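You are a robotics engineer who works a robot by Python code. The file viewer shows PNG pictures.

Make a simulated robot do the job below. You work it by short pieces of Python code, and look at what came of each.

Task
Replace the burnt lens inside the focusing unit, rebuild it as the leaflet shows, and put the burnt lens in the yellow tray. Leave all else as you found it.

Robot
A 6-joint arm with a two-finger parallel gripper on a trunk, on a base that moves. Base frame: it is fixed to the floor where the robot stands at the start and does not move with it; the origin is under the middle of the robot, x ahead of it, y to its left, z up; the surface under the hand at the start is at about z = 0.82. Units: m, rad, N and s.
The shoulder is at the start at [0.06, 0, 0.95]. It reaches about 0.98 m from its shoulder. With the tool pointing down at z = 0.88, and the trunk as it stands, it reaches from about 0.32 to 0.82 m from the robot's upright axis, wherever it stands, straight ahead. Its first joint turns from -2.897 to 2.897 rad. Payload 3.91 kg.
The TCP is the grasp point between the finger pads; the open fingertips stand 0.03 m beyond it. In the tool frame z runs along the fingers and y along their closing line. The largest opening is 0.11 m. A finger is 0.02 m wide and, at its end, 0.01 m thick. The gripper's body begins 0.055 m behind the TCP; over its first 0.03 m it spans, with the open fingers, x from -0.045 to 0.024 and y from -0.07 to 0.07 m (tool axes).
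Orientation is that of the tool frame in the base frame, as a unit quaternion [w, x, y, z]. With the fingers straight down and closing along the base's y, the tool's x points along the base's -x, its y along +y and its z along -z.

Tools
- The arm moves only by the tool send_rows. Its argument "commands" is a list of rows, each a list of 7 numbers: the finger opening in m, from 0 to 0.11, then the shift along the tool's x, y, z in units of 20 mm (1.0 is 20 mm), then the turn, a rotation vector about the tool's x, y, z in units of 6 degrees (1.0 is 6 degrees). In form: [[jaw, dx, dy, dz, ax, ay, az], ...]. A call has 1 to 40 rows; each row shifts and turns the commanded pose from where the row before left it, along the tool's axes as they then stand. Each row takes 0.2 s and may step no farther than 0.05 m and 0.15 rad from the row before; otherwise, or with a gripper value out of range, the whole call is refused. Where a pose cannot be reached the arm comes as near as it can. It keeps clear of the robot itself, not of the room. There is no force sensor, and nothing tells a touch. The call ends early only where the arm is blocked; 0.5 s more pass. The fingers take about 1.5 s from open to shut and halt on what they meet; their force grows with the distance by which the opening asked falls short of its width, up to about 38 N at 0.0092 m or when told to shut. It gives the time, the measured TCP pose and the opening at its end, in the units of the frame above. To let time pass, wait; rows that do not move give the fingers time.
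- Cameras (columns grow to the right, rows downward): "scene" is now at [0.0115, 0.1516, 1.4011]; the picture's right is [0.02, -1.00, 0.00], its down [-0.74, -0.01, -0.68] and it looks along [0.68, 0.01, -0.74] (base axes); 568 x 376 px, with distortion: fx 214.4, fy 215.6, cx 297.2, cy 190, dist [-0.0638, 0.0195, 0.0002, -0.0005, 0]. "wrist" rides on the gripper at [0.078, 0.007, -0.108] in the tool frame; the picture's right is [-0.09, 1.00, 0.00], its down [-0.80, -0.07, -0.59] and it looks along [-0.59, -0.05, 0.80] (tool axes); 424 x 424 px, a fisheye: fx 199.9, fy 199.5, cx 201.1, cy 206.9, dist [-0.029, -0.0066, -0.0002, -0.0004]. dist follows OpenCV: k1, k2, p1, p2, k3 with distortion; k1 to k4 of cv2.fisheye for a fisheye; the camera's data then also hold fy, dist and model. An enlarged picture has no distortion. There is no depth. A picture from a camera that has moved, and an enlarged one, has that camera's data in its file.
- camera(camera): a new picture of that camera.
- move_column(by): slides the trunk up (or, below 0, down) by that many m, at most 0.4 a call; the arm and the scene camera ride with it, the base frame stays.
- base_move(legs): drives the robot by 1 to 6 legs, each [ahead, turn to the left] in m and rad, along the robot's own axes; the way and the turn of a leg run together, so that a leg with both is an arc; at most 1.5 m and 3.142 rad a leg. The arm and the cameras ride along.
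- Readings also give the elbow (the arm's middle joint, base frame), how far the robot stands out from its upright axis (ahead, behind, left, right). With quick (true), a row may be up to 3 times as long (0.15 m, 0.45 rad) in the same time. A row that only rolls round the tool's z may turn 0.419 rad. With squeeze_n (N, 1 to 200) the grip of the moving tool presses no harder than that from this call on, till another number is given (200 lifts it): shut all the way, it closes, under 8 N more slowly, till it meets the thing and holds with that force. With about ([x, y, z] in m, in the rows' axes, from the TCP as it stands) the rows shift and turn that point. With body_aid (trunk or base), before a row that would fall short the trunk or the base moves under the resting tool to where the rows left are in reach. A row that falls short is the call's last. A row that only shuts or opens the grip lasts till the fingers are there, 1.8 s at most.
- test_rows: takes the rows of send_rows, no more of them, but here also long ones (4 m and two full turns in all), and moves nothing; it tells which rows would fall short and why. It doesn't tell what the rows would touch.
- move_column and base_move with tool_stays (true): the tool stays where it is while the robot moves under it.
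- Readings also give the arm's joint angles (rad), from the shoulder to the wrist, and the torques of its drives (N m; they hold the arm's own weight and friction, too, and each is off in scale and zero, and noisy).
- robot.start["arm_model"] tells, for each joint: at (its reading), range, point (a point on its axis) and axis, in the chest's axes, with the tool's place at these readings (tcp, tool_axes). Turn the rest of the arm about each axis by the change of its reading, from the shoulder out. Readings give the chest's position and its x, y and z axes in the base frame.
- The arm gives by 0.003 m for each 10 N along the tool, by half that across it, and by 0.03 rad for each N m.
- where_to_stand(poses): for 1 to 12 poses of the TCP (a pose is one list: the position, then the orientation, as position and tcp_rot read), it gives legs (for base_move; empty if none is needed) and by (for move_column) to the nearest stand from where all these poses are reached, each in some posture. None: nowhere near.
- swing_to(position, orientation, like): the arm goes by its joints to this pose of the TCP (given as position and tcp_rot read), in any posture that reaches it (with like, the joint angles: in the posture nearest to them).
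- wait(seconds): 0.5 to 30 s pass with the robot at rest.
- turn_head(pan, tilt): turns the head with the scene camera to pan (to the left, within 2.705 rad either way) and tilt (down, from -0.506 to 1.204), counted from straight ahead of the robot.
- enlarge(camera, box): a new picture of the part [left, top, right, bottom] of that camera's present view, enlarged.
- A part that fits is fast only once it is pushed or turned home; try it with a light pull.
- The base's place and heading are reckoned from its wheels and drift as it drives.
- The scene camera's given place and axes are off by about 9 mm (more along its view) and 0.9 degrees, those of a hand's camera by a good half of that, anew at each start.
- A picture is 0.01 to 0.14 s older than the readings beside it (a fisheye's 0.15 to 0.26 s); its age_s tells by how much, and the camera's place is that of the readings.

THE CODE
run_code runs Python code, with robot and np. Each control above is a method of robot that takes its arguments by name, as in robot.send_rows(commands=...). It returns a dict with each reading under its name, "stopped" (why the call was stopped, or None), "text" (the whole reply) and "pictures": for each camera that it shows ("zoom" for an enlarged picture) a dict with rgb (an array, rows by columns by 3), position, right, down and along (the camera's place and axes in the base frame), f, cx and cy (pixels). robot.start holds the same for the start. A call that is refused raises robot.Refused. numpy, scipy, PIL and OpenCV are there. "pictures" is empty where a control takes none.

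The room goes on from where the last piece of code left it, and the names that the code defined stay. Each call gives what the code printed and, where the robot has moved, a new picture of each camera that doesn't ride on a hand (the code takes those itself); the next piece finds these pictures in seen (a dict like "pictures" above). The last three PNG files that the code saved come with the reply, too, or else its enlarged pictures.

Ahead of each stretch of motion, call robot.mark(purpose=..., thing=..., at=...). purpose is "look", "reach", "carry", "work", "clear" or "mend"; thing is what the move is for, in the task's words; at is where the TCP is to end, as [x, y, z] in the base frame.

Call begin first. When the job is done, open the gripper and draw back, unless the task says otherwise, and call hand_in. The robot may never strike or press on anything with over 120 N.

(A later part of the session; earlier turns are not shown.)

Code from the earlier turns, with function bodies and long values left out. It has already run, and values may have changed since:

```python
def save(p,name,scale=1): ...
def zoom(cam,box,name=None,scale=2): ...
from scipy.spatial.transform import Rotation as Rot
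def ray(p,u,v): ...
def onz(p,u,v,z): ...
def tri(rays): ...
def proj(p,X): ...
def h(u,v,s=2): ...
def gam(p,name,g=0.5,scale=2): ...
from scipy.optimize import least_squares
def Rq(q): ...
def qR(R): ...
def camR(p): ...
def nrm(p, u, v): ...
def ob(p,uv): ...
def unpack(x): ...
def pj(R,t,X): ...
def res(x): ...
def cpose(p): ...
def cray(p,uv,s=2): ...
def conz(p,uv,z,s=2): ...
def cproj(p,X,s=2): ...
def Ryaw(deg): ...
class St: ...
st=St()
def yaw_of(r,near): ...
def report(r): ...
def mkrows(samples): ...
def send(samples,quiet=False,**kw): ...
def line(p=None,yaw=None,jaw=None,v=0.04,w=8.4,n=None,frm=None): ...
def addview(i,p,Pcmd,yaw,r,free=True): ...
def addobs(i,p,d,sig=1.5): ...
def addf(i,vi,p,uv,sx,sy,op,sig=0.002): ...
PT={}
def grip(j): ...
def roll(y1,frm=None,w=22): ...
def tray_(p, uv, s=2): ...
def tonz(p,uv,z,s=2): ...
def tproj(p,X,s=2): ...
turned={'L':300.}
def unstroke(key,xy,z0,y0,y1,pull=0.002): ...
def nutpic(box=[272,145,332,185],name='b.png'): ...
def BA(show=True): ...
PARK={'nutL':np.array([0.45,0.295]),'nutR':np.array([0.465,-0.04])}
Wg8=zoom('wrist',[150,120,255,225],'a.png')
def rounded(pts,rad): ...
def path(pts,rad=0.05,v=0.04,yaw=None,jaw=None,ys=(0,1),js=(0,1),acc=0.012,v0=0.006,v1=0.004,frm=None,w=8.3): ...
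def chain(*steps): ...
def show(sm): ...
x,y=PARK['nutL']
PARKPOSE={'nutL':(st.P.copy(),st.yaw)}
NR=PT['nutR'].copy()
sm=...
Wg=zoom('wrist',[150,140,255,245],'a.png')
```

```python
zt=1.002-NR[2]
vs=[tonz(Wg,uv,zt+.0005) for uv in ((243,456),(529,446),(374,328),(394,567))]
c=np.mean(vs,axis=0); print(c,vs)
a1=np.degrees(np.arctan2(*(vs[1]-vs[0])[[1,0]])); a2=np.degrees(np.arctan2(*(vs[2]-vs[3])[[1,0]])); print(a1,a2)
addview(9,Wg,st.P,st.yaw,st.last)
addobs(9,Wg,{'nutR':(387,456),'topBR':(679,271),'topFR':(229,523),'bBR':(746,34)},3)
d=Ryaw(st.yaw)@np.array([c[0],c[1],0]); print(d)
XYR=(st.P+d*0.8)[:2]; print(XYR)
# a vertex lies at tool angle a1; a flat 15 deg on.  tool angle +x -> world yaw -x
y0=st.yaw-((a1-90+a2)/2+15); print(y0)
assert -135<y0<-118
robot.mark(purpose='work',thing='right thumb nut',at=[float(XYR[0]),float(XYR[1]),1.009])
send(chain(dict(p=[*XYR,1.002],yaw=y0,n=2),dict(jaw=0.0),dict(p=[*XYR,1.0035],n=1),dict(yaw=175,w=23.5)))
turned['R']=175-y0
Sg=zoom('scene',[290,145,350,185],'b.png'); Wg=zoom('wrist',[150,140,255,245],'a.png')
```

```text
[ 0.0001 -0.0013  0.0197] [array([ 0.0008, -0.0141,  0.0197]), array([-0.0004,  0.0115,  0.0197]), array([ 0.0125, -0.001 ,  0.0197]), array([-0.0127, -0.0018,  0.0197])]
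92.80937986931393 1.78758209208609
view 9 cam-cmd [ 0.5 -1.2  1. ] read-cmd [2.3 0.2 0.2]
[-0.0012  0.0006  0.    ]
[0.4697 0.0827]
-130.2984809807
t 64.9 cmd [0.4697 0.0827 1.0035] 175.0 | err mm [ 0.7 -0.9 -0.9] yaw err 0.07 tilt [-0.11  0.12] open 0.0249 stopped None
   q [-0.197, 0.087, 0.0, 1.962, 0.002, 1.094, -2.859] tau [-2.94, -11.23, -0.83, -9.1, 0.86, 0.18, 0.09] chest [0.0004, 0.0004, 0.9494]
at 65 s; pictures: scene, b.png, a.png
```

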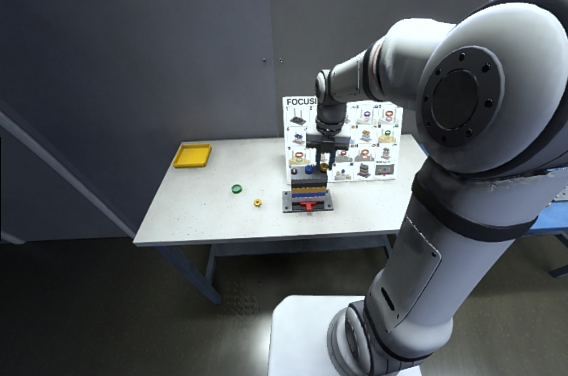

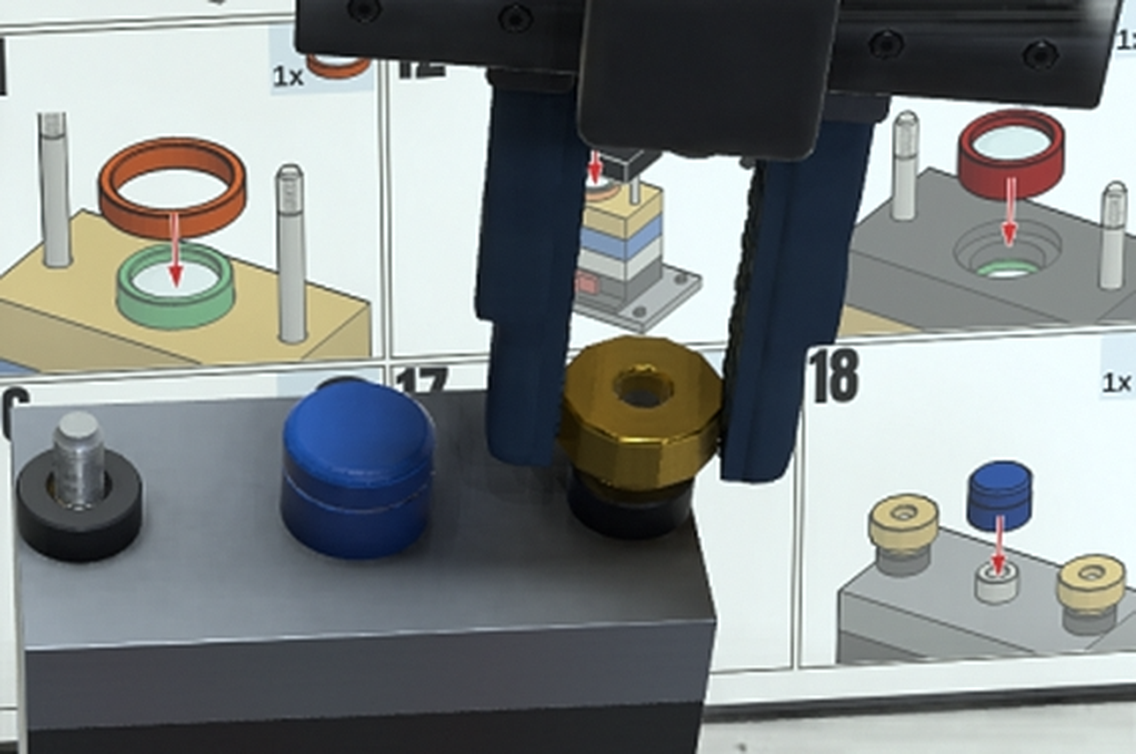

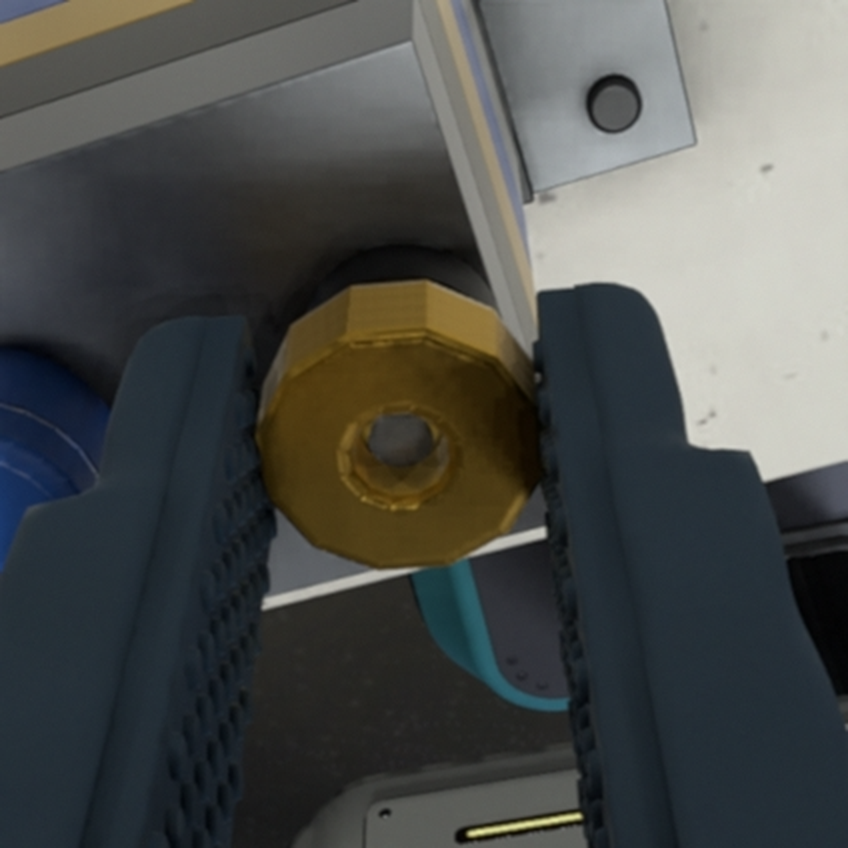

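```python
PITCH=0.00125
for k in range(3):
    r=unstroke('R',XYR,1.002,-155,175,pull=0.0 if k<2 else 0.0015)
Sg=zoom('scene',[290,145,350,185],'b.png'); Wg=zoom('wrist',[150,140,255,245],'a.png')
```

```text
t 74.4 cmd [0.4697 0.0827 1.0042] 175.0 | err mm [ 1.4 -1.2  0.3] yaw err -0.04 tilt [-0.11  0.12] open 0.0239 stopped None
   q [-0.197, 0.086, 0.0, 1.96, 0.003, 1.098, -2.859] tau [-1.17, -10.96, -1.06, -9.91, 0.28, -0.21, 0.04] chest [0.0001, 0.0006, 0.9494]
turned 635.2984809807 z read 1.0045
t 83.4 cmd [0.4697 0.0827 1.0054] 175.0 | err mm [-2.2  0.2  0.3] yaw err -0.16 tilt [-0.12 -0.11] open 0.0232 stopped None
   q [-0.199, 0.084, 0.0, 1.958, 0.0, 1.103, -2.852] tau [-1.32, -11.25, -1.15, -10.82, 0.11, -0.99, 0.04] chest [-0.0001, 0.0006, 0.9494]
turned 965.2984809807 z read 1.0057
t 92.3 cmd [0.4697 0.0827 1.008 ] 175.0 | err mm [ 0.2 -0.4 -0.5] yaw err -0.04 tilt [ 0. -0.] open 0.025 stopped None
   q [-0.199, 0.082, 0.0, 1.957, 0.0, 1.103, -2.855] tau [-3.82, -12.71, -0.68, -10.65, 0.87, 0.2, 0.08] chest [0.0005, 0.0004, 0.9494]
turned 1295.2984809806999 z read 1.0075
at 92 s; pictures: scene, b.png, a.png
```

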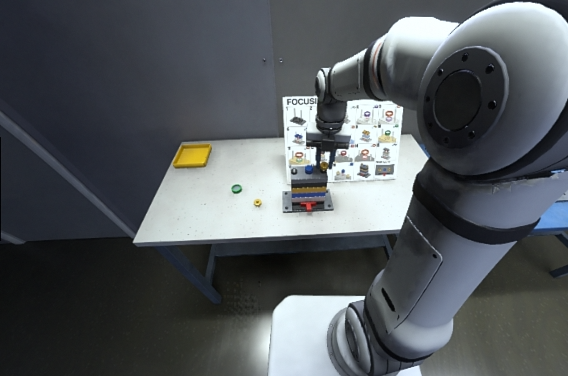

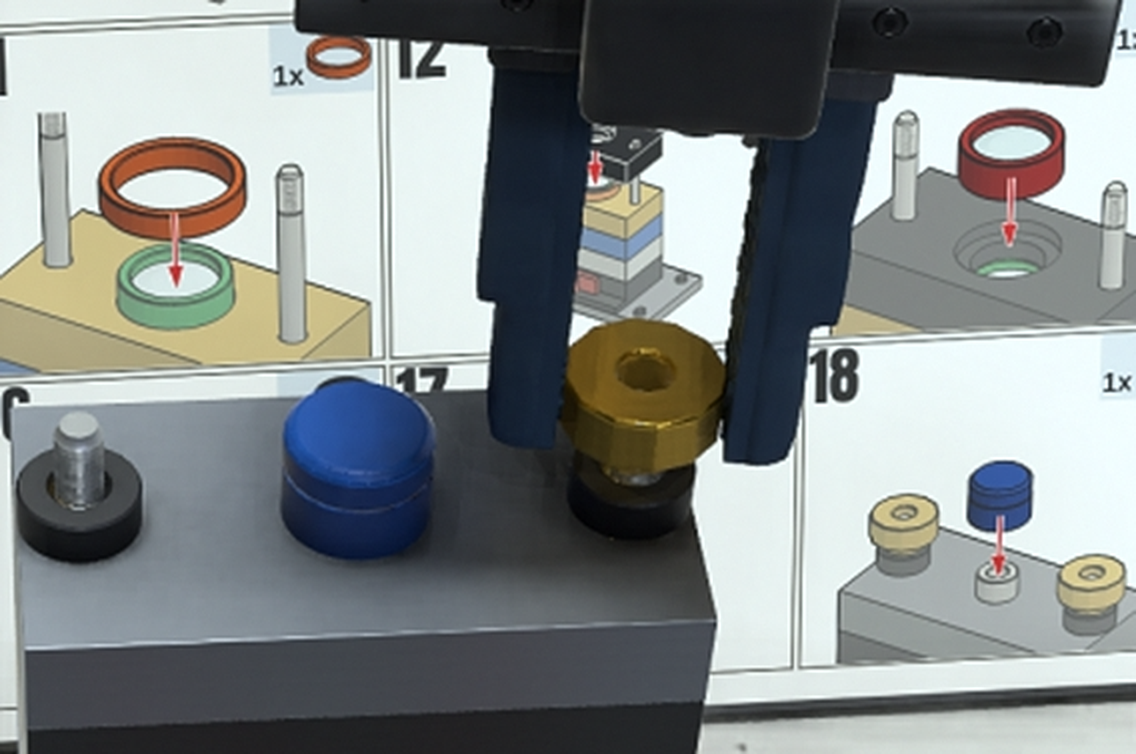

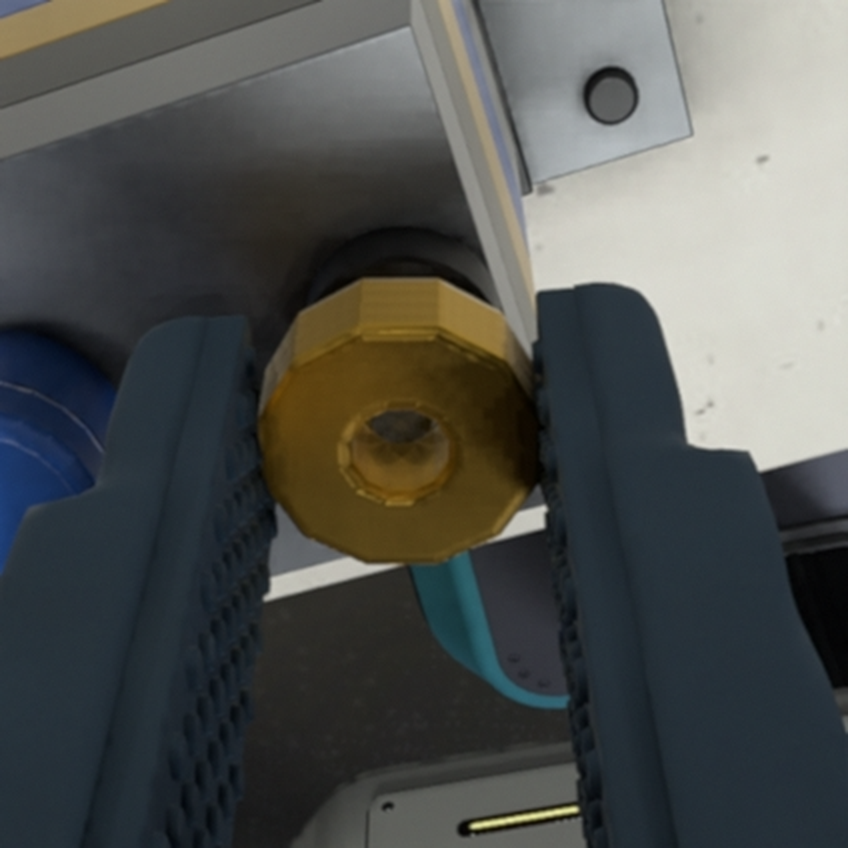

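```python
r=unstroke('R',XYR,1.002,-155,175,pull=0.002)
Sg=zoom('scene',[290,145,350,185],'b.png'); Wg=zoom('wrist',[150,140,255,245],'a.png')
```

```text
t 101.3 cmd [0.4697 0.0827 1.0096] 175.0 | err mm [0.5 0.3 2. ] yaw err -0.39 tilt [-0.12 -0.11] open 0.0241 stopped None
   q [-0.201, 0.082, 0.0, 1.948, -0.002, 1.114, -2.848] tau [-1.26, -10.56, -0.99, -8.23, 0.16, -0.2, 0.16] chest [0.0001, 0.0006, 0.9494]
turned 1625.2984809806999 z read 1.0116
at 101 s; pictures: scene, b.png, a.png
```

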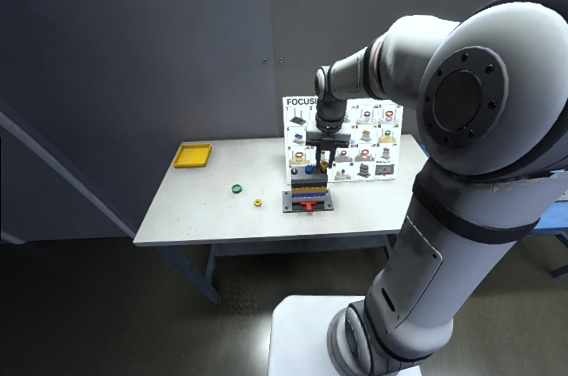

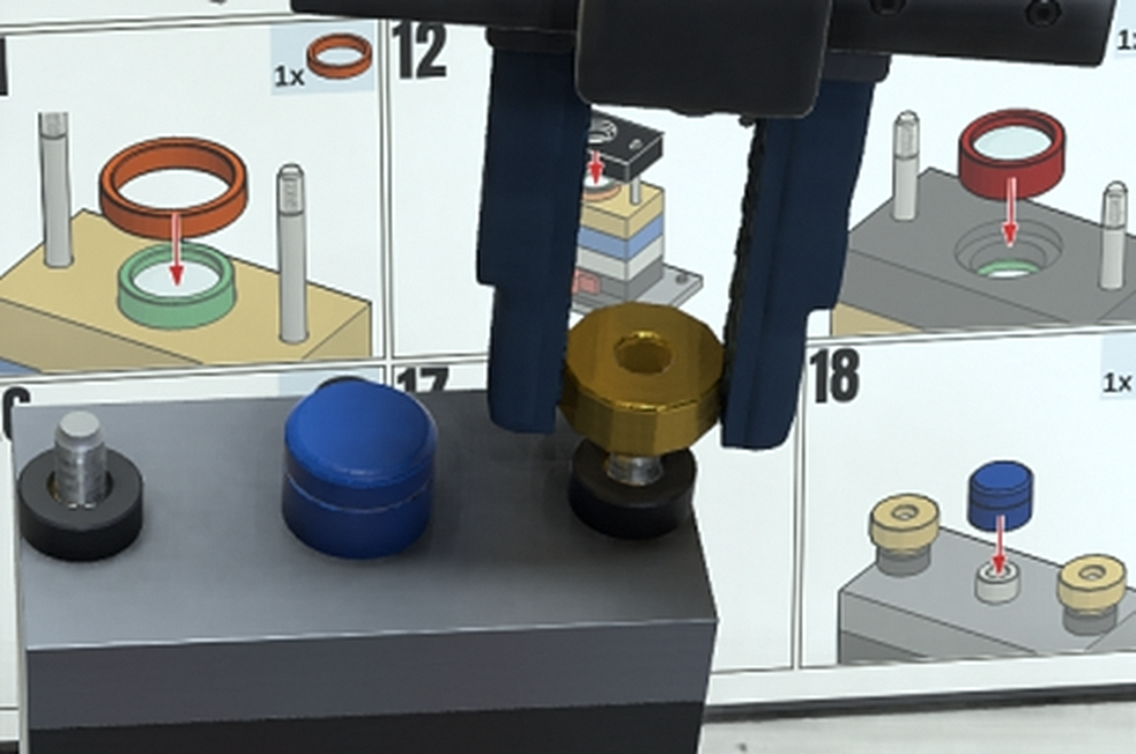

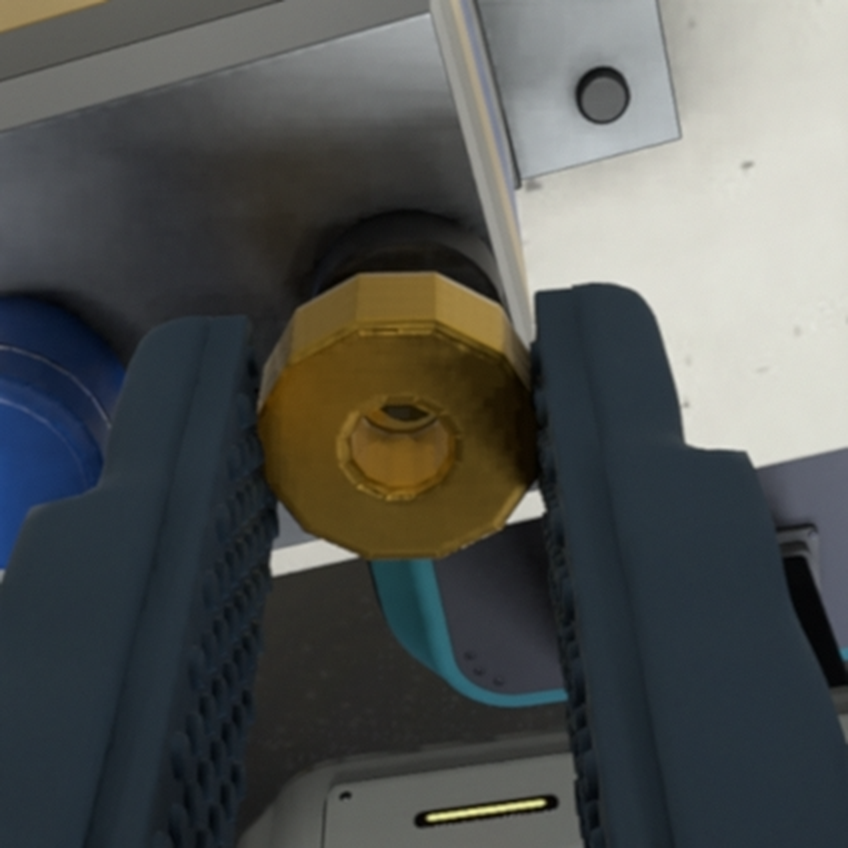

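```python
x,y=PARK['nutR']
robot.mark(purpose='carry',thing='right thumb nut',at=[float(x),float(y),0.855])
sm=chain(dict(p=st.P+[0,0,0.005],n=2),dict(pts=[[*XYR,1.04],[x,y,1.04],[x,y,0.860]],rad=[0.012,0.09],yaw=150,ys=(0.1,0.7)),dict(p=[x,y,0.8548],n=2)); show(sm)
send(sm)
Wp=zoom('wrist',[150,140,255,245],'a.png')
```

```text
[0.4697 0.0827 1.0121] 175.0 0.0
[0.4697 0.0827 1.0146] 175.0 0.0
[0.4697 0.0827 1.0266] 175.0 0.0
[0.4691 0.0678 1.04  ] 174.1 0.0
[0.4678 0.0323 1.04  ] 169.1 0.0
[ 0.4663 -0.0065  1.0338] 163.5 0.0
[ 0.4653 -0.0317  1.0041] 157.9 0.0
[ 0.465  -0.0395  0.9652] 152.3 0.0
[ 0.465  -0.04    0.9254] 150.0 0.0
[ 0.465  -0.04    0.8917] 150.0 0.0
[ 0.465  -0.04    0.8699] 150.0 0.0
[ 0.465 -0.04   0.86 ] 150.0 0.0
[ 0.465  -0.04    0.8574] 150.0 0.0
[ 0.465  -0.04    0.8548] 150.0 0.0
t 104.7 cmd [ 0.465  -0.04    0.8548] 150.0 | err mm [1.  0.9 0.8] yaw err 0.2 tilt [-0.11  0.03] open 0.0241 stopped None
   q [0.098, 0.276, 0.0, 2.185, 0.0, 0.682, -2.717] tau [-1.45, -12.0, -1.1, -6.98, 0.1, -0.09, 0.08] chest [0.0002, 0.0006, 0.9494]
at 105 s; pictures: scene, a.png
```

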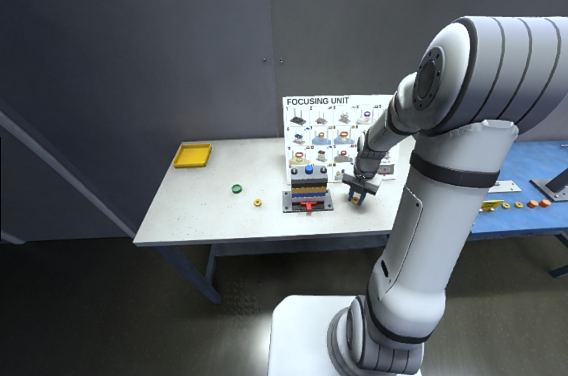

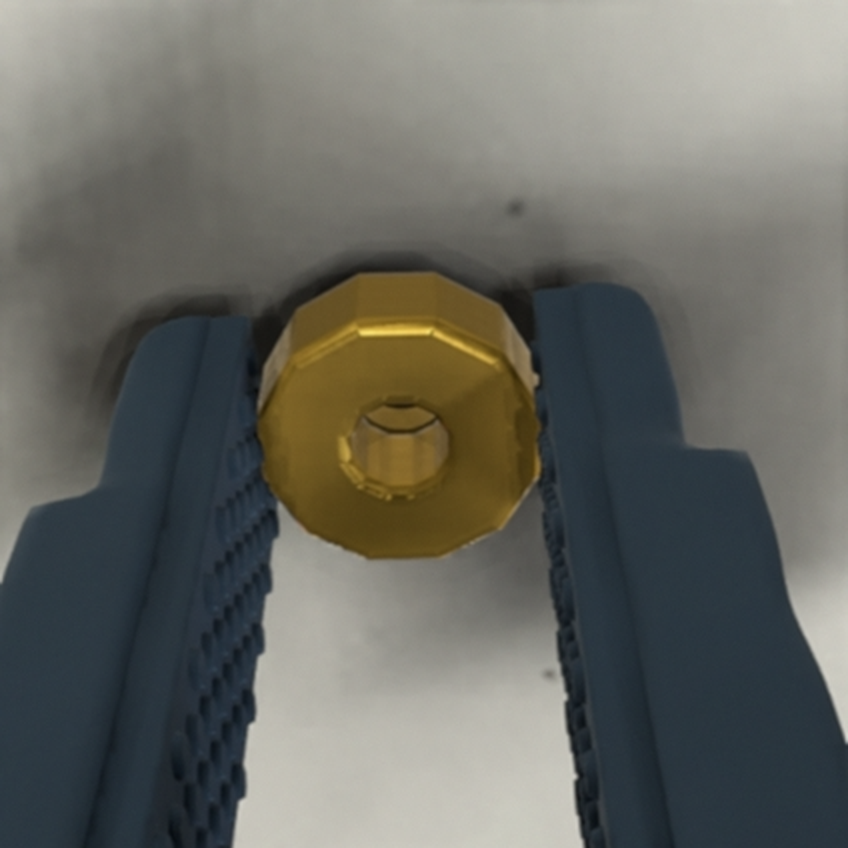

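```python
Sr=zoom('scene',[280,150,340,190],'c.png')
BA()
U=(PT['topFL']+PT['topFR']+PT['topBL']+PT['topBR'])/4; print(U,(PT['nutL']+PT['nutR'])/2)
def yw(a,b): d=PT[a]-PT[b]; return np.degrees(np.arctan2(-d[0],d[1]))
print(yw('topFL','topFR'),yw('topBL','topBR'),yw('nutL','nutR'),yw('bFL','bFR'),yw('bBL','bBR'))
UY=5.3
send(chain(dict(p=st.P+[0,0,-0.0007],n=1),dict(hold=1),dict(jaw=0.037)))
PARKPOSE['nutR']=(st.P.copy(),st.yaw)
UC=np.array([(U[0]+(PT['nutL'][0]+PT['nutR'][0])/2)/2,(U[1]+(PT['nutL'][1]+PT['nutR'][1])/2)/2])
robot.mark(purpose='reach',thing='top plate',at=[float(UC[0]),float(UC[1]),0.975])
sm=chain(dict(pts=[[x,y,1.045],[*UC,1.045],[*UC,0.975]],rad=[0.08,0.03],yaw=90+UY,ys=(0.1,0.8),jaw=0.072,js=(0.08,0.5)))
send(sm)
Wt=zoom('wrist',[110,90,300,280],'a.png'); St_=zoom('scene',[275,150,345,197],'b.png')
```

```text
cost 41.91581066600777 101 [-0.0086 -0.004  -0.0104  0.0017  0.0133 -0.0125  0.0107 -0.004   0.003   0.0013 -0.0031  0.0141  0.0094  0.0017] tw [ 0.0715  0.0078 -0.0943] sd [0.0042 0.0033 0.0034 0.0023 0.0027 0.0029 0.0023 0.0026 0.0026 0.0004 0.0004 0.001  0.0002 0.0003]
bBL [0.5041 0.2145 0.8281] [0.6 0.5 1.4]
bBR [0.5198 0.0449 0.8279] [0.8 0.8 1.4]
bFL [0.4148 0.2064 0.8279] [0.5 0.5 1.3]
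bFR [0.4303 0.0375 0.8279] [0.8 0.8 1.4]
boltBL [0.4925 0.2005 0.8325] [0.5 0.5 1.3]
boltFL [0.4287 0.1949 0.8324] [0.5 0.5 1.3]
boltFR [0.4413 0.051  0.8324] [0.7 0.8 1.3]
lens [0.5132 0.3826 0.8311] [1.3 1.3 2.1]
nutL [0.4626 0.1699 0.9826] [0.4 0.4 0.6]
nutR [0.4706 0.0821 0.9826] [0.5 0.6 0.6]
topBL [0.4896 0.182  0.9591] [0.4 0.4 0.7]
topBR [0.4994 0.0746 0.9593] [0.6 0.7 0.7]
topFL [0.4344 0.1771 0.9593] [0.4 0.4 0.6]
topFR [0.4438 0.07   0.9593] [0.6 0.6 0.6]
view 0 [-0.7  0.3  4.5  0.8 -0.5  0.5]
view 1 [-0.4  2.9  6.9 -0.3 -0.4 -0.1]
view 2 [-1.7 -0.8  2.2  0.   0.7 -0.2]
view 3 [ -0.7   0.  -24.   -0.2   0.3  -0.1]
view 4 [  0.7  -0.5 -17.   -0.6  -0.    0.1]
view 8 [-1.1 -1.6  1.4  0.  -0.  -0.1]
view 9 [ 0.5 -1.7  1.7  0.4  0.  -0. ]
big (0, 'topBL') [-0.2182  2.1058]
fing [ 0.  -0.2  0.5 -0.5 -0.5 -0.9 -0.9  1.1 -0.4 -1.  -0.1  1.2  1.  -0.3 -1.9  0.3  2.1 -0.3  1.  -0.9 -0.  -0.4  0.6  0.1]
[0.4668 0.126  0.9593] [0.4666 0.126  0.9826]
5.043072206582351 5.193610986002901 5.180478261354336 5.2380578833780875 5.297930705542048
t 105.7 cmd [ 0.465  -0.04    0.8541] 150.0 | err mm [ 0.5 -0.4  1.1] yaw err 0.2 tilt [-0.11  0.03] open 0.0374 stopped None
   q [0.098, 0.278, 0.0, 2.185, 0.0, 0.681, -2.717] tau [-1.9, -11.9, -1.03, -6.93, 0.11, 0.01, 0.09] chest [0.0001, 0.0006, 0.9494]
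t 108.9 cmd [0.4667 0.126  0.975 ] 95.3 | err mm [-0.3  1.2  1.2] yaw err -0.03 tilt [0.15 0.17] open 0.0718 stopped None
   q [-0.302, 0.131, 0.0, 1.986, 0.002, 1.021, -1.36] tau [-1.53, -10.92, -1.15, -8.25, 0.03, -0.04, 0.09] chest [0.0001, 0.0007, 0.9494]
at 109 s; pictures: scene, c.png, a.png, b.png
```

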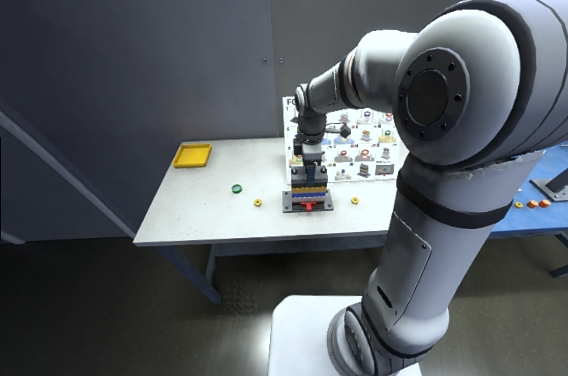

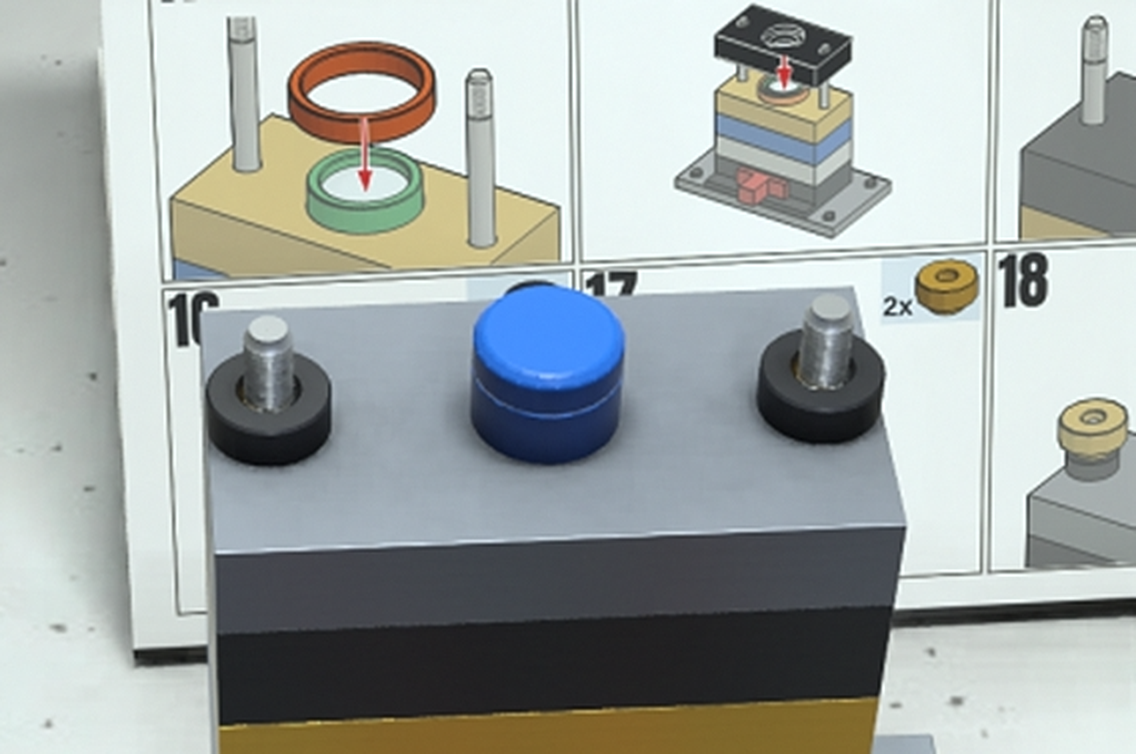

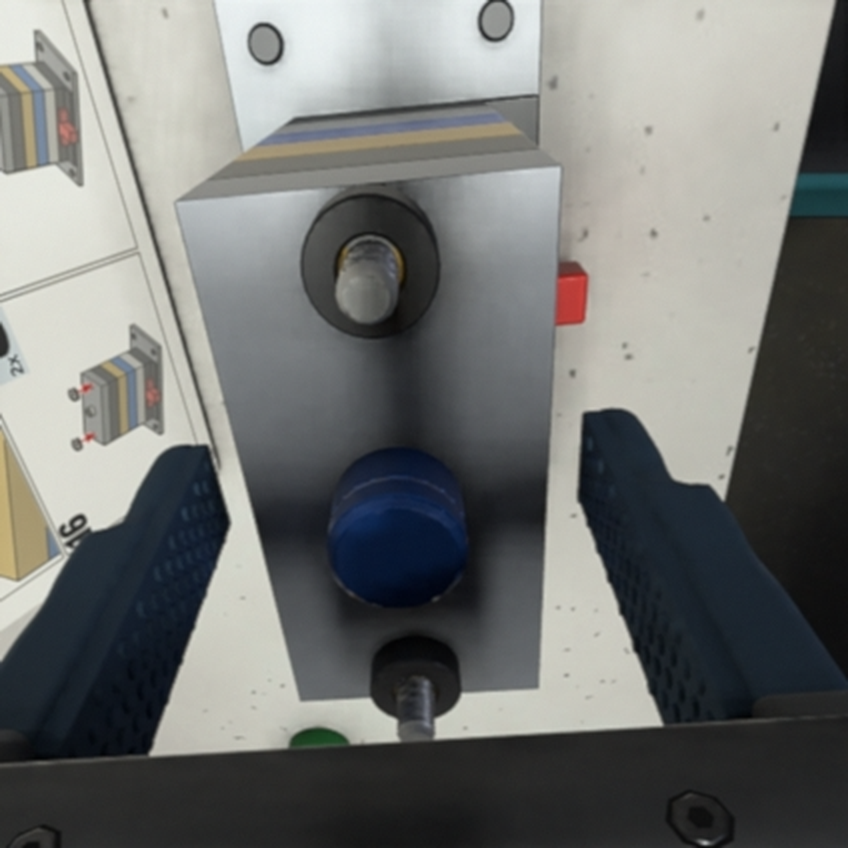

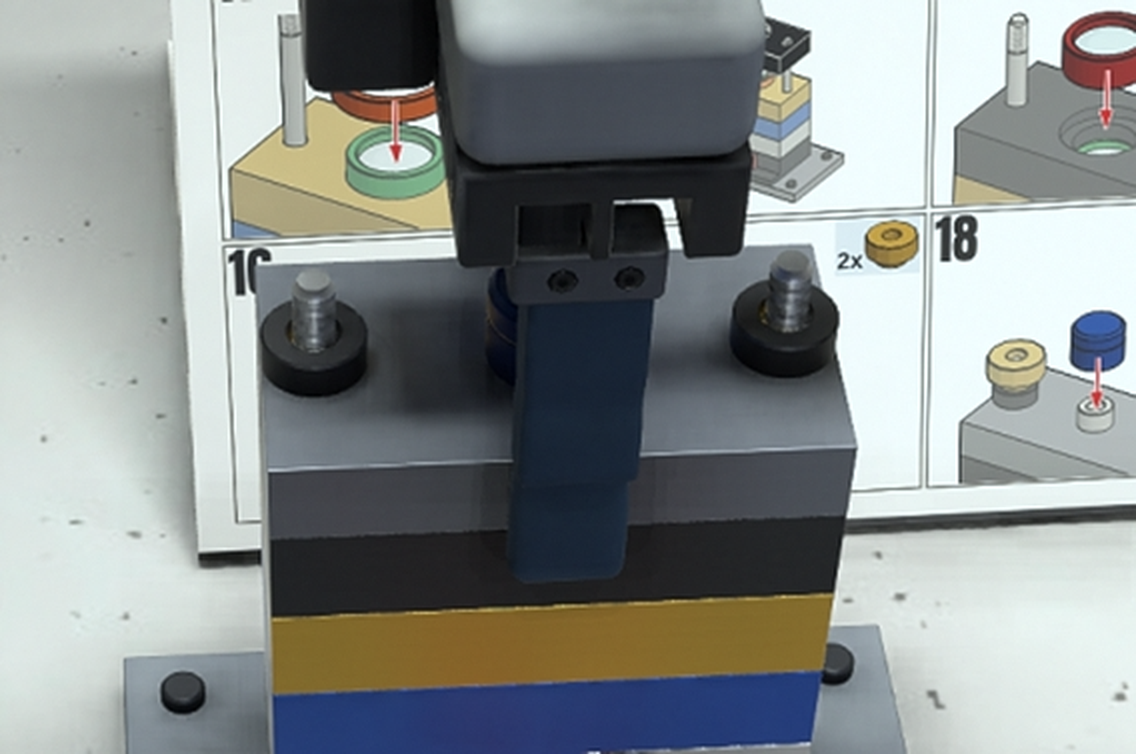

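```python
def platefit(p,uvs,L=0.108,Wd=0.0555,z0=0.016):
    # uvs: near(-y), near(+y), far(+y), far(-y); near = tool +x
    loc=np.array([[L/2,-Wd/2,0],[L/2,Wd/2,0],[-L/2,Wd/2,0],[-L/2,-Wd/2,0]])
    def f(x):
        R=Rot.from_euler('z',x[3]).as_matrix()
        return np.concatenate([tproj(p,x[:3]+R@l)-np.array(uv) for l,uv in zip(loc,uvs) if uv is not None])
    s=least_squares(f,[0,0,z0,0],x_scale=0.01)
    print('plate in tool mm',np.round(s.x[:3]*1000,2),'yaw deg',round(np.degrees(s.x[3]),2),'res',np.round(s.fun,1)); return s.x
pf=platefit(Wt,[(177,203),(561,167),(539,688),(300,699)])
print([tonz(Wt,uv,0.0165) for uv in [(177,203),(561,167),(539,688),(300,699)]])
print('finger corners',[tonz(Wt,uv,0.03) for uv in [(208,446),(584,413),(579,497),(229,522)]])
addview(10,Wt,st.P,st.yaw,st.last)
addobs(10,Wt,{'topBR':(177,203),'topFR':(561,167),'topFL':(539,688),'topBL':(300,699),'boltFR':(496,20)},1.5)
for uv,sx,sy in (((208,446),1,-1),((584,413),1,1),((579,497),-1,1),((229,522),-1,-1)): addf(10,10,Wt,uv,sx,sy,0.072,0.003)
BA()
```

```text
plate in tool mm [ 1.02  0.44 16.6 ] yaw deg 0.5 res [ 0.3 -0.6 -0.2 -0.  -1.5 -0.5  1.4  1.6]
[array([ 0.0552, -0.0269,  0.0165]), array([0.0548, 0.0287, 0.0165]), array([-0.0533,  0.0281,  0.0165]), array([-0.052 , -0.028 ,  0.0165])]
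finger corners [array([ 0.0089, -0.0374,  0.03  ]), array([0.0093, 0.0375, 0.03  ]), array([-0.0101,  0.0376,  0.03  ]), array([-0.0097, -0.0376,  0.03  ])]
view 10 cam-cmd [ 0.5 -0.   0.9] read-cmd [-0.3  1.2  1.2]
cost 45.59667199446686 119 [-0.0101 -0.0031 -0.0094  0.0012  0.0126 -0.0126  0.0113 -0.0042  0.003   0.0013 -0.0032  0.0145  0.0094  0.0015] tw [ 0.0714  0.0078 -0.0939] sd [0.0038 0.0031 0.0031 0.0021 0.0024 0.0026 0.0021 0.0024 0.0023 0.0004 0.0003 0.0008 0.0002 0.0003]
bBL [0.5041 0.2143 0.8276] [0.5 0.5 1.3]
bBR [0.5196 0.0447 0.8274] [0.7 0.7 1.3]
bFL [0.4148 0.2064 0.8274] [0.5 0.5 1.2]
bFR [0.4301 0.0373 0.8274] [0.7 0.7 1.2]
boltBL [0.4925 0.2004 0.832 ] [0.5 0.5 1.2]
boltFL [0.4287 0.1949 0.8319] [0.5 0.4 1.2]
boltFR [0.4411 0.0509 0.8319] [0.6 0.7 1.2]
lens [0.5135 0.3826 0.8305] [1.3 1.3 2. ]
nutL [0.4626 0.1697 0.9824] [0.3 0.3 0.5]
nutR [0.4704 0.082  0.9824] [0.5 0.5 0.6]
topBL [0.4896 0.1819 0.9588] [0.4 0.3 0.6]
topBR [0.499  0.0746 0.9591] [0.5 0.5 0.6]
topFL [0.4343 0.1771 0.9591] [0.4 0.4 0.5]
topFR [0.4437 0.0699 0.9591] [0.5 0.5 0.6]
view 0 [-0.5  0.   3.5  0.7 -0.5  0.6]
view 1 [-0.4  3.   5.1 -0.3 -0.5 -0.2]
view 2 [-1.7 -0.9  1.5  0.1  0.6 -0.2]
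view 3 [ -0.8   0.  -25.1  -0.3   0.2  -0.1]
view 4 [  0.6  -0.2 -18.7  -0.6  -0.1   0.1]
view 8 [-1.2 -1.5  1.   0.1 -0.2 -0.1]
view 9 [ 0.2 -1.4  2.4  0.3 -0.1 -0.1]
view 10 [-0.6 -0.5  3.8  0.2  0.6  0.1]
big (0, 'topBL') [-0.2656  2.365 ]
fing [-0.1 -0.1  0.4 -0.1 -0.4 -0.7 -0.7  1.4 -0.2 -1.   0.   1.   0.6 -0.3 -2.1  0.5  2.4 -0.2  1.2 -0.6 -0.2 -0.5  0.5  0.  -0.7 -0.7  0.4  0.1  0.2
 -1.1 -0.1 -0.2]
at 109 s; pictures: none, as the robot has not moved
```

```python
GP={'top':(st.P.copy(),st.yaw)}
send(chain(dict(jaw=0.0)))
Wt1=zoom('wrist',[110,90,300,280],'c.png')
robot.mark(purpose='carry',thing='top plate',at=[0.45,-0.15,0.854])
send(chain(dict(p=st.P+[0,0,0.008],n=3)))
Wt2=zoom('wrist',[110,90,300,280],'a.png'); St_=zoom('scene',[275,150,345,197],'b.png')
```

```text
t 110.4 cmd [0.4667 0.126  0.975 ] 95.3 | err mm [-0.4  1.2  1.5] yaw err -0.03 tilt [0.15 0.17] open 0.0559 stopped None
   q [-0.302, 0.131, 0.0, 1.986, 0.0, 1.021, -1.36] tau [-1.68, -10.26, -0.82, -8.28, -0.19, 0.05, 0.19] chest [0.0, 0.0006, 0.9494]
t 111.3 cmd [0.4667 0.126  0.983 ] 95.3 | err mm [-0.7  1.3 -0.6] yaw err -0.03 tilt [0.15 0.17] open 0.0559 stopped None
   q [-0.302, 0.124, 0.0, 1.976, 0.002, 1.04, -1.361] tau [-1.87, -11.77, -0.98, -9.92, -0.11, -0.04, 0.13] chest [0.0002, 0.0007, 0.9494]
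at 111 s; pictures: scene, c.png, a.png, b.png
```

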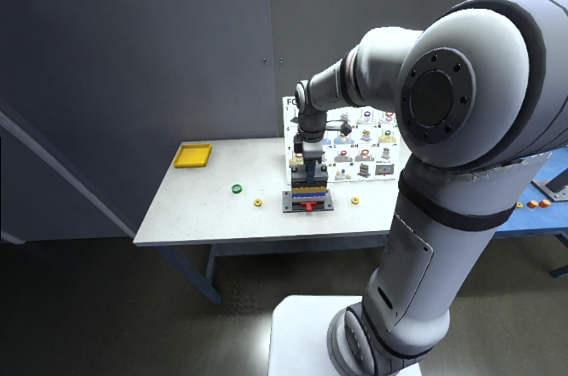

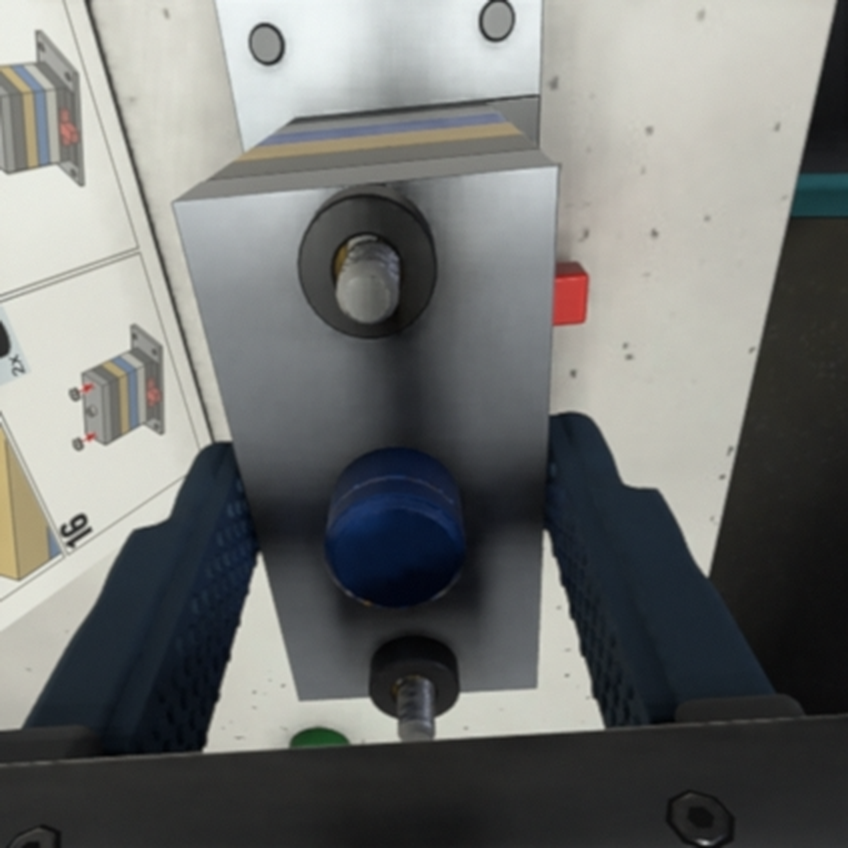

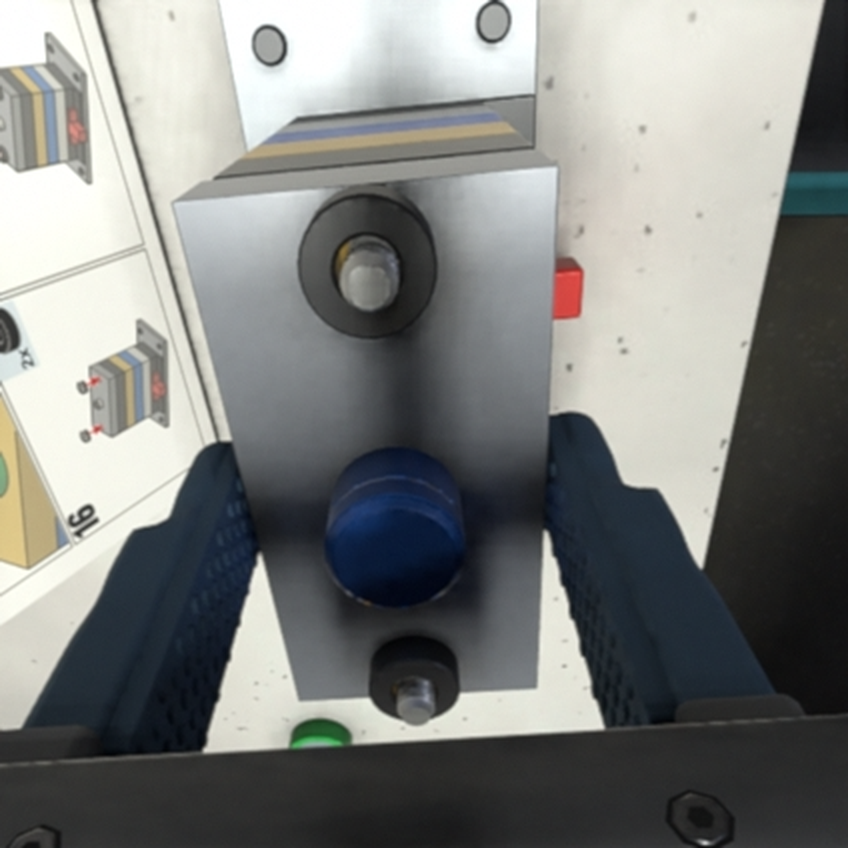

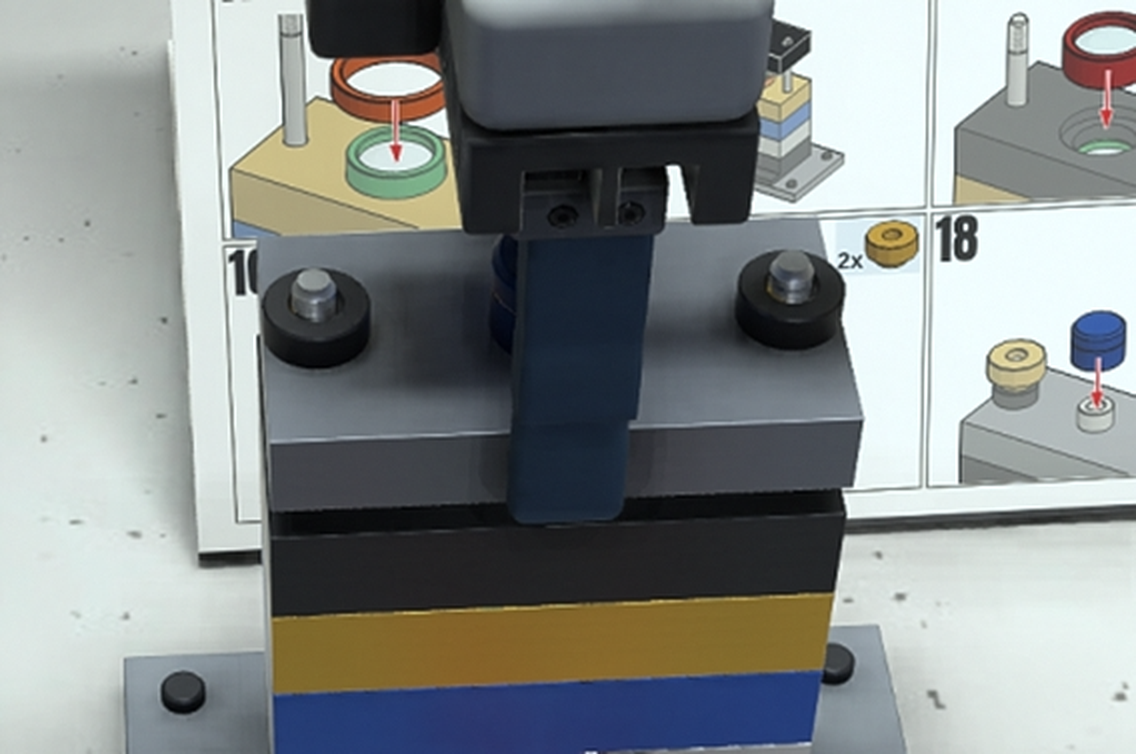

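```python
PARK['top']=np.array([0.45,-0.15]); x,y=PARK['top']
sm=chain(dict(pts=[[*st.P[:2],1.045],[x,y,1.045],[x,y,0.860]],rad=[0.02,0.10],v=0.03,acc=0.006,v0=0.003,v1=0.002),dict(p=[x,y,0.8540],n=3)); show(sm)
send(sm)
Wt3=zoom('wrist',[110,90,300,280],'a.png'); Sb=zoom('scene',[275,150,345,197],'b.png')
```

```text
[0.4667 0.126  0.9886] 95.3 0.0
[0.4667 0.126  0.9998] 95.3 0.0
[0.4667 0.126  1.0165] 95.3 0.0
[0.4665 0.1226 1.038 ] 95.3 0.0
[0.465  0.0973 1.045 ] 95.3 0.0
[0.4632 0.0686 1.045 ] 95.3 0.0
[0.4615 0.0399 1.045 ] 95.3 0.0
[0.4598 0.0112 1.045 ] 95.3 0.0
[ 0.458  -0.0176  1.045 ] 95.3 0.0
[ 0.4563 -0.0463  1.045 ] 95.3 0.0
[ 0.4545 -0.0749  1.0432] 95.3 0.0
[ 0.4529 -0.1025  1.0354] 95.3 0.0
[ 0.4515 -0.1259  1.0191] 95.3 0.0
[ 0.4505 -0.1414  0.995 ] 95.3 0.0
[ 0.4501 -0.1486  0.9673] 95.3 0.0
[ 0.45   -0.15    0.9386] 95.3 0.0
[ 0.45   -0.15    0.9118] 95.3 0.0
[ 0.45   -0.15    0.8906] 95.3 0.0
[ 0.45   -0.15    0.8749] 95.3 0.0
[ 0.45   -0.15    0.8647] 95.3 0.0
[ 0.45 -0.15  0.86] 95.3 0.0
[ 0.45  -0.15   0.858] 95.3 0.0
[ 0.45  -0.15   0.856] 95.3 0.0
[ 0.45  -0.15   0.854] 95.3 0.0
t 116.5 cmd [ 0.45  -0.15   0.854] 95.3 | err mm [-0.8 -1.3  1.6] yaw err -0.03 tilt [0.15 0.17] open 0.0559 stopped None
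   q [0.37, 0.293, 0.0, 2.157, 0.003, 0.689, -2.035] tau [-2.0, -13.06, -0.99, -7.21, -0.06, 0.05, 0.11] chest [0.0003, 0.0006, 0.9494]
at 117 s; pictures: scene, a.png, b.png
```

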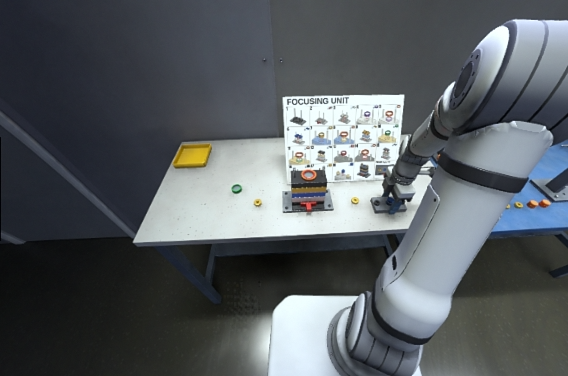

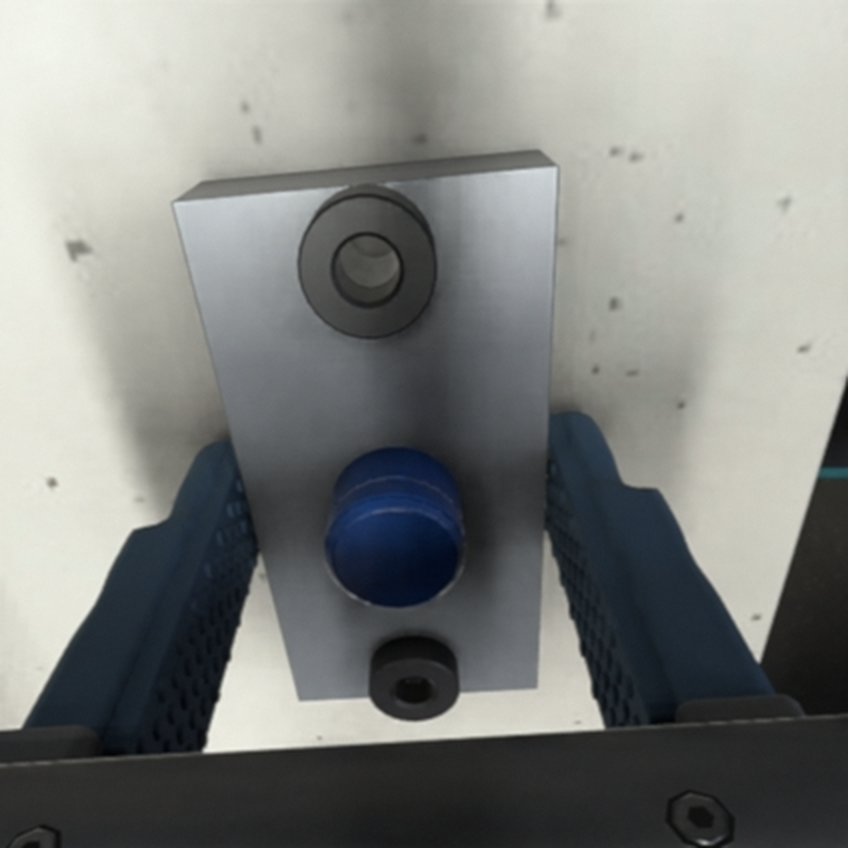

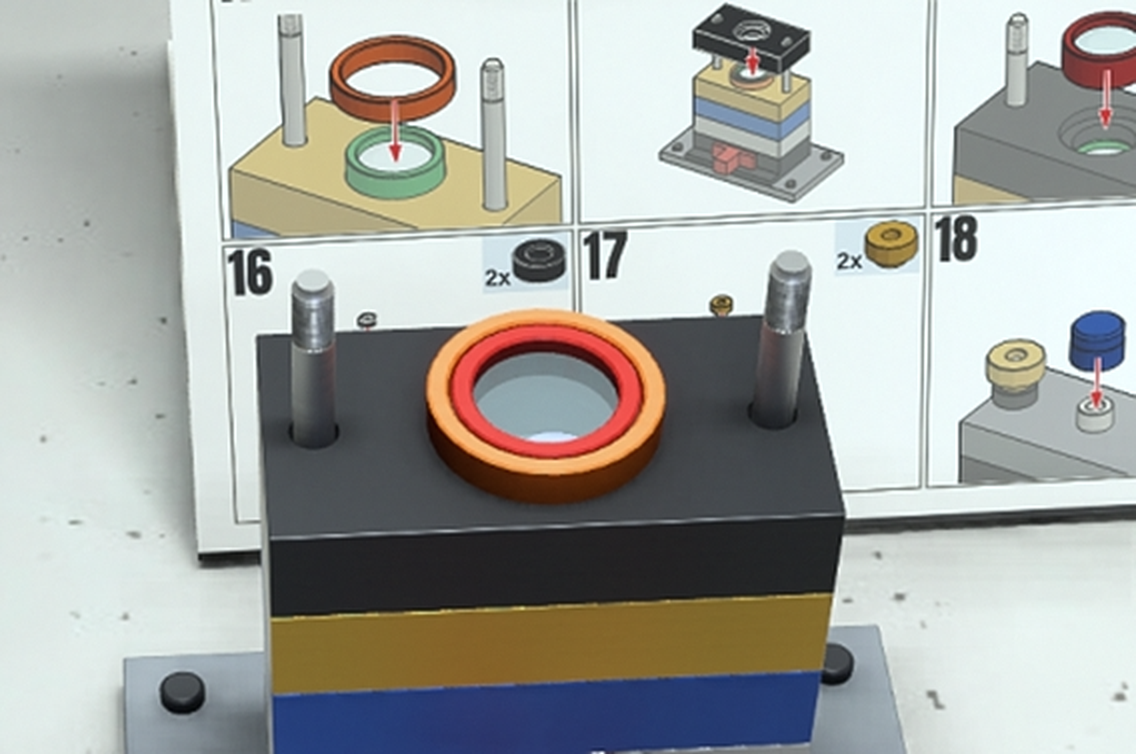

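```python
send(chain(dict(jaw=0.072)))
PARKPOSE['top']=(st.P.copy(),st.yaw)
Wt4=zoom('wrist',[110,90,300,280],'c.png')
robot.mark(purpose='reach',thing='black plate',at=[float(UC[0]),float(UC[1]),0.9545])
GB=np.array([UC[0]-0.0003,UC[1]-0.0008,0.9540])
send(chain(dict(pts=[[x,y,1.035],[*GB[:2],1.035],GB],rad=[0.10,0.035],yaw=95.1)))
Wb=zoom('wrist',[110,90,300,280],'a.png'); Sb2=zoom('scene',[275,150,345,197],'b.png')
```

```text
t 117.7 cmd [ 0.45  -0.15   0.854] 95.3 | err mm [-0.7 -1.3  1.4] yaw err -0.03 tilt [0.15 0.17] open 0.0718 stopped None
   q [0.37, 0.295, 0.0, 2.155, 0.003, 0.689, -2.035] tau [-1.1, -12.13, -0.52, -6.62, 0.09, -0.03, 0.1] chest [0.0001, 0.0006, 0.9494]
t 121.1 cmd [0.4664 0.1252 0.954 ] 95.1 | err mm [ 1.2  1.4 -0.4] yaw err 0.17 tilt [0.15 0.17] open 0.0718 stopped None
   q [-0.3, 0.161, 0.0, 2.018, 0.0, 0.962, -1.361] tau [-0.9, -11.3, -1.0, -7.75, 0.17, -0.12, 0.01] chest [0.0002, 0.0007, 0.9495]
at 121 s; pictures: scene, c.png, a.png, b.png
```

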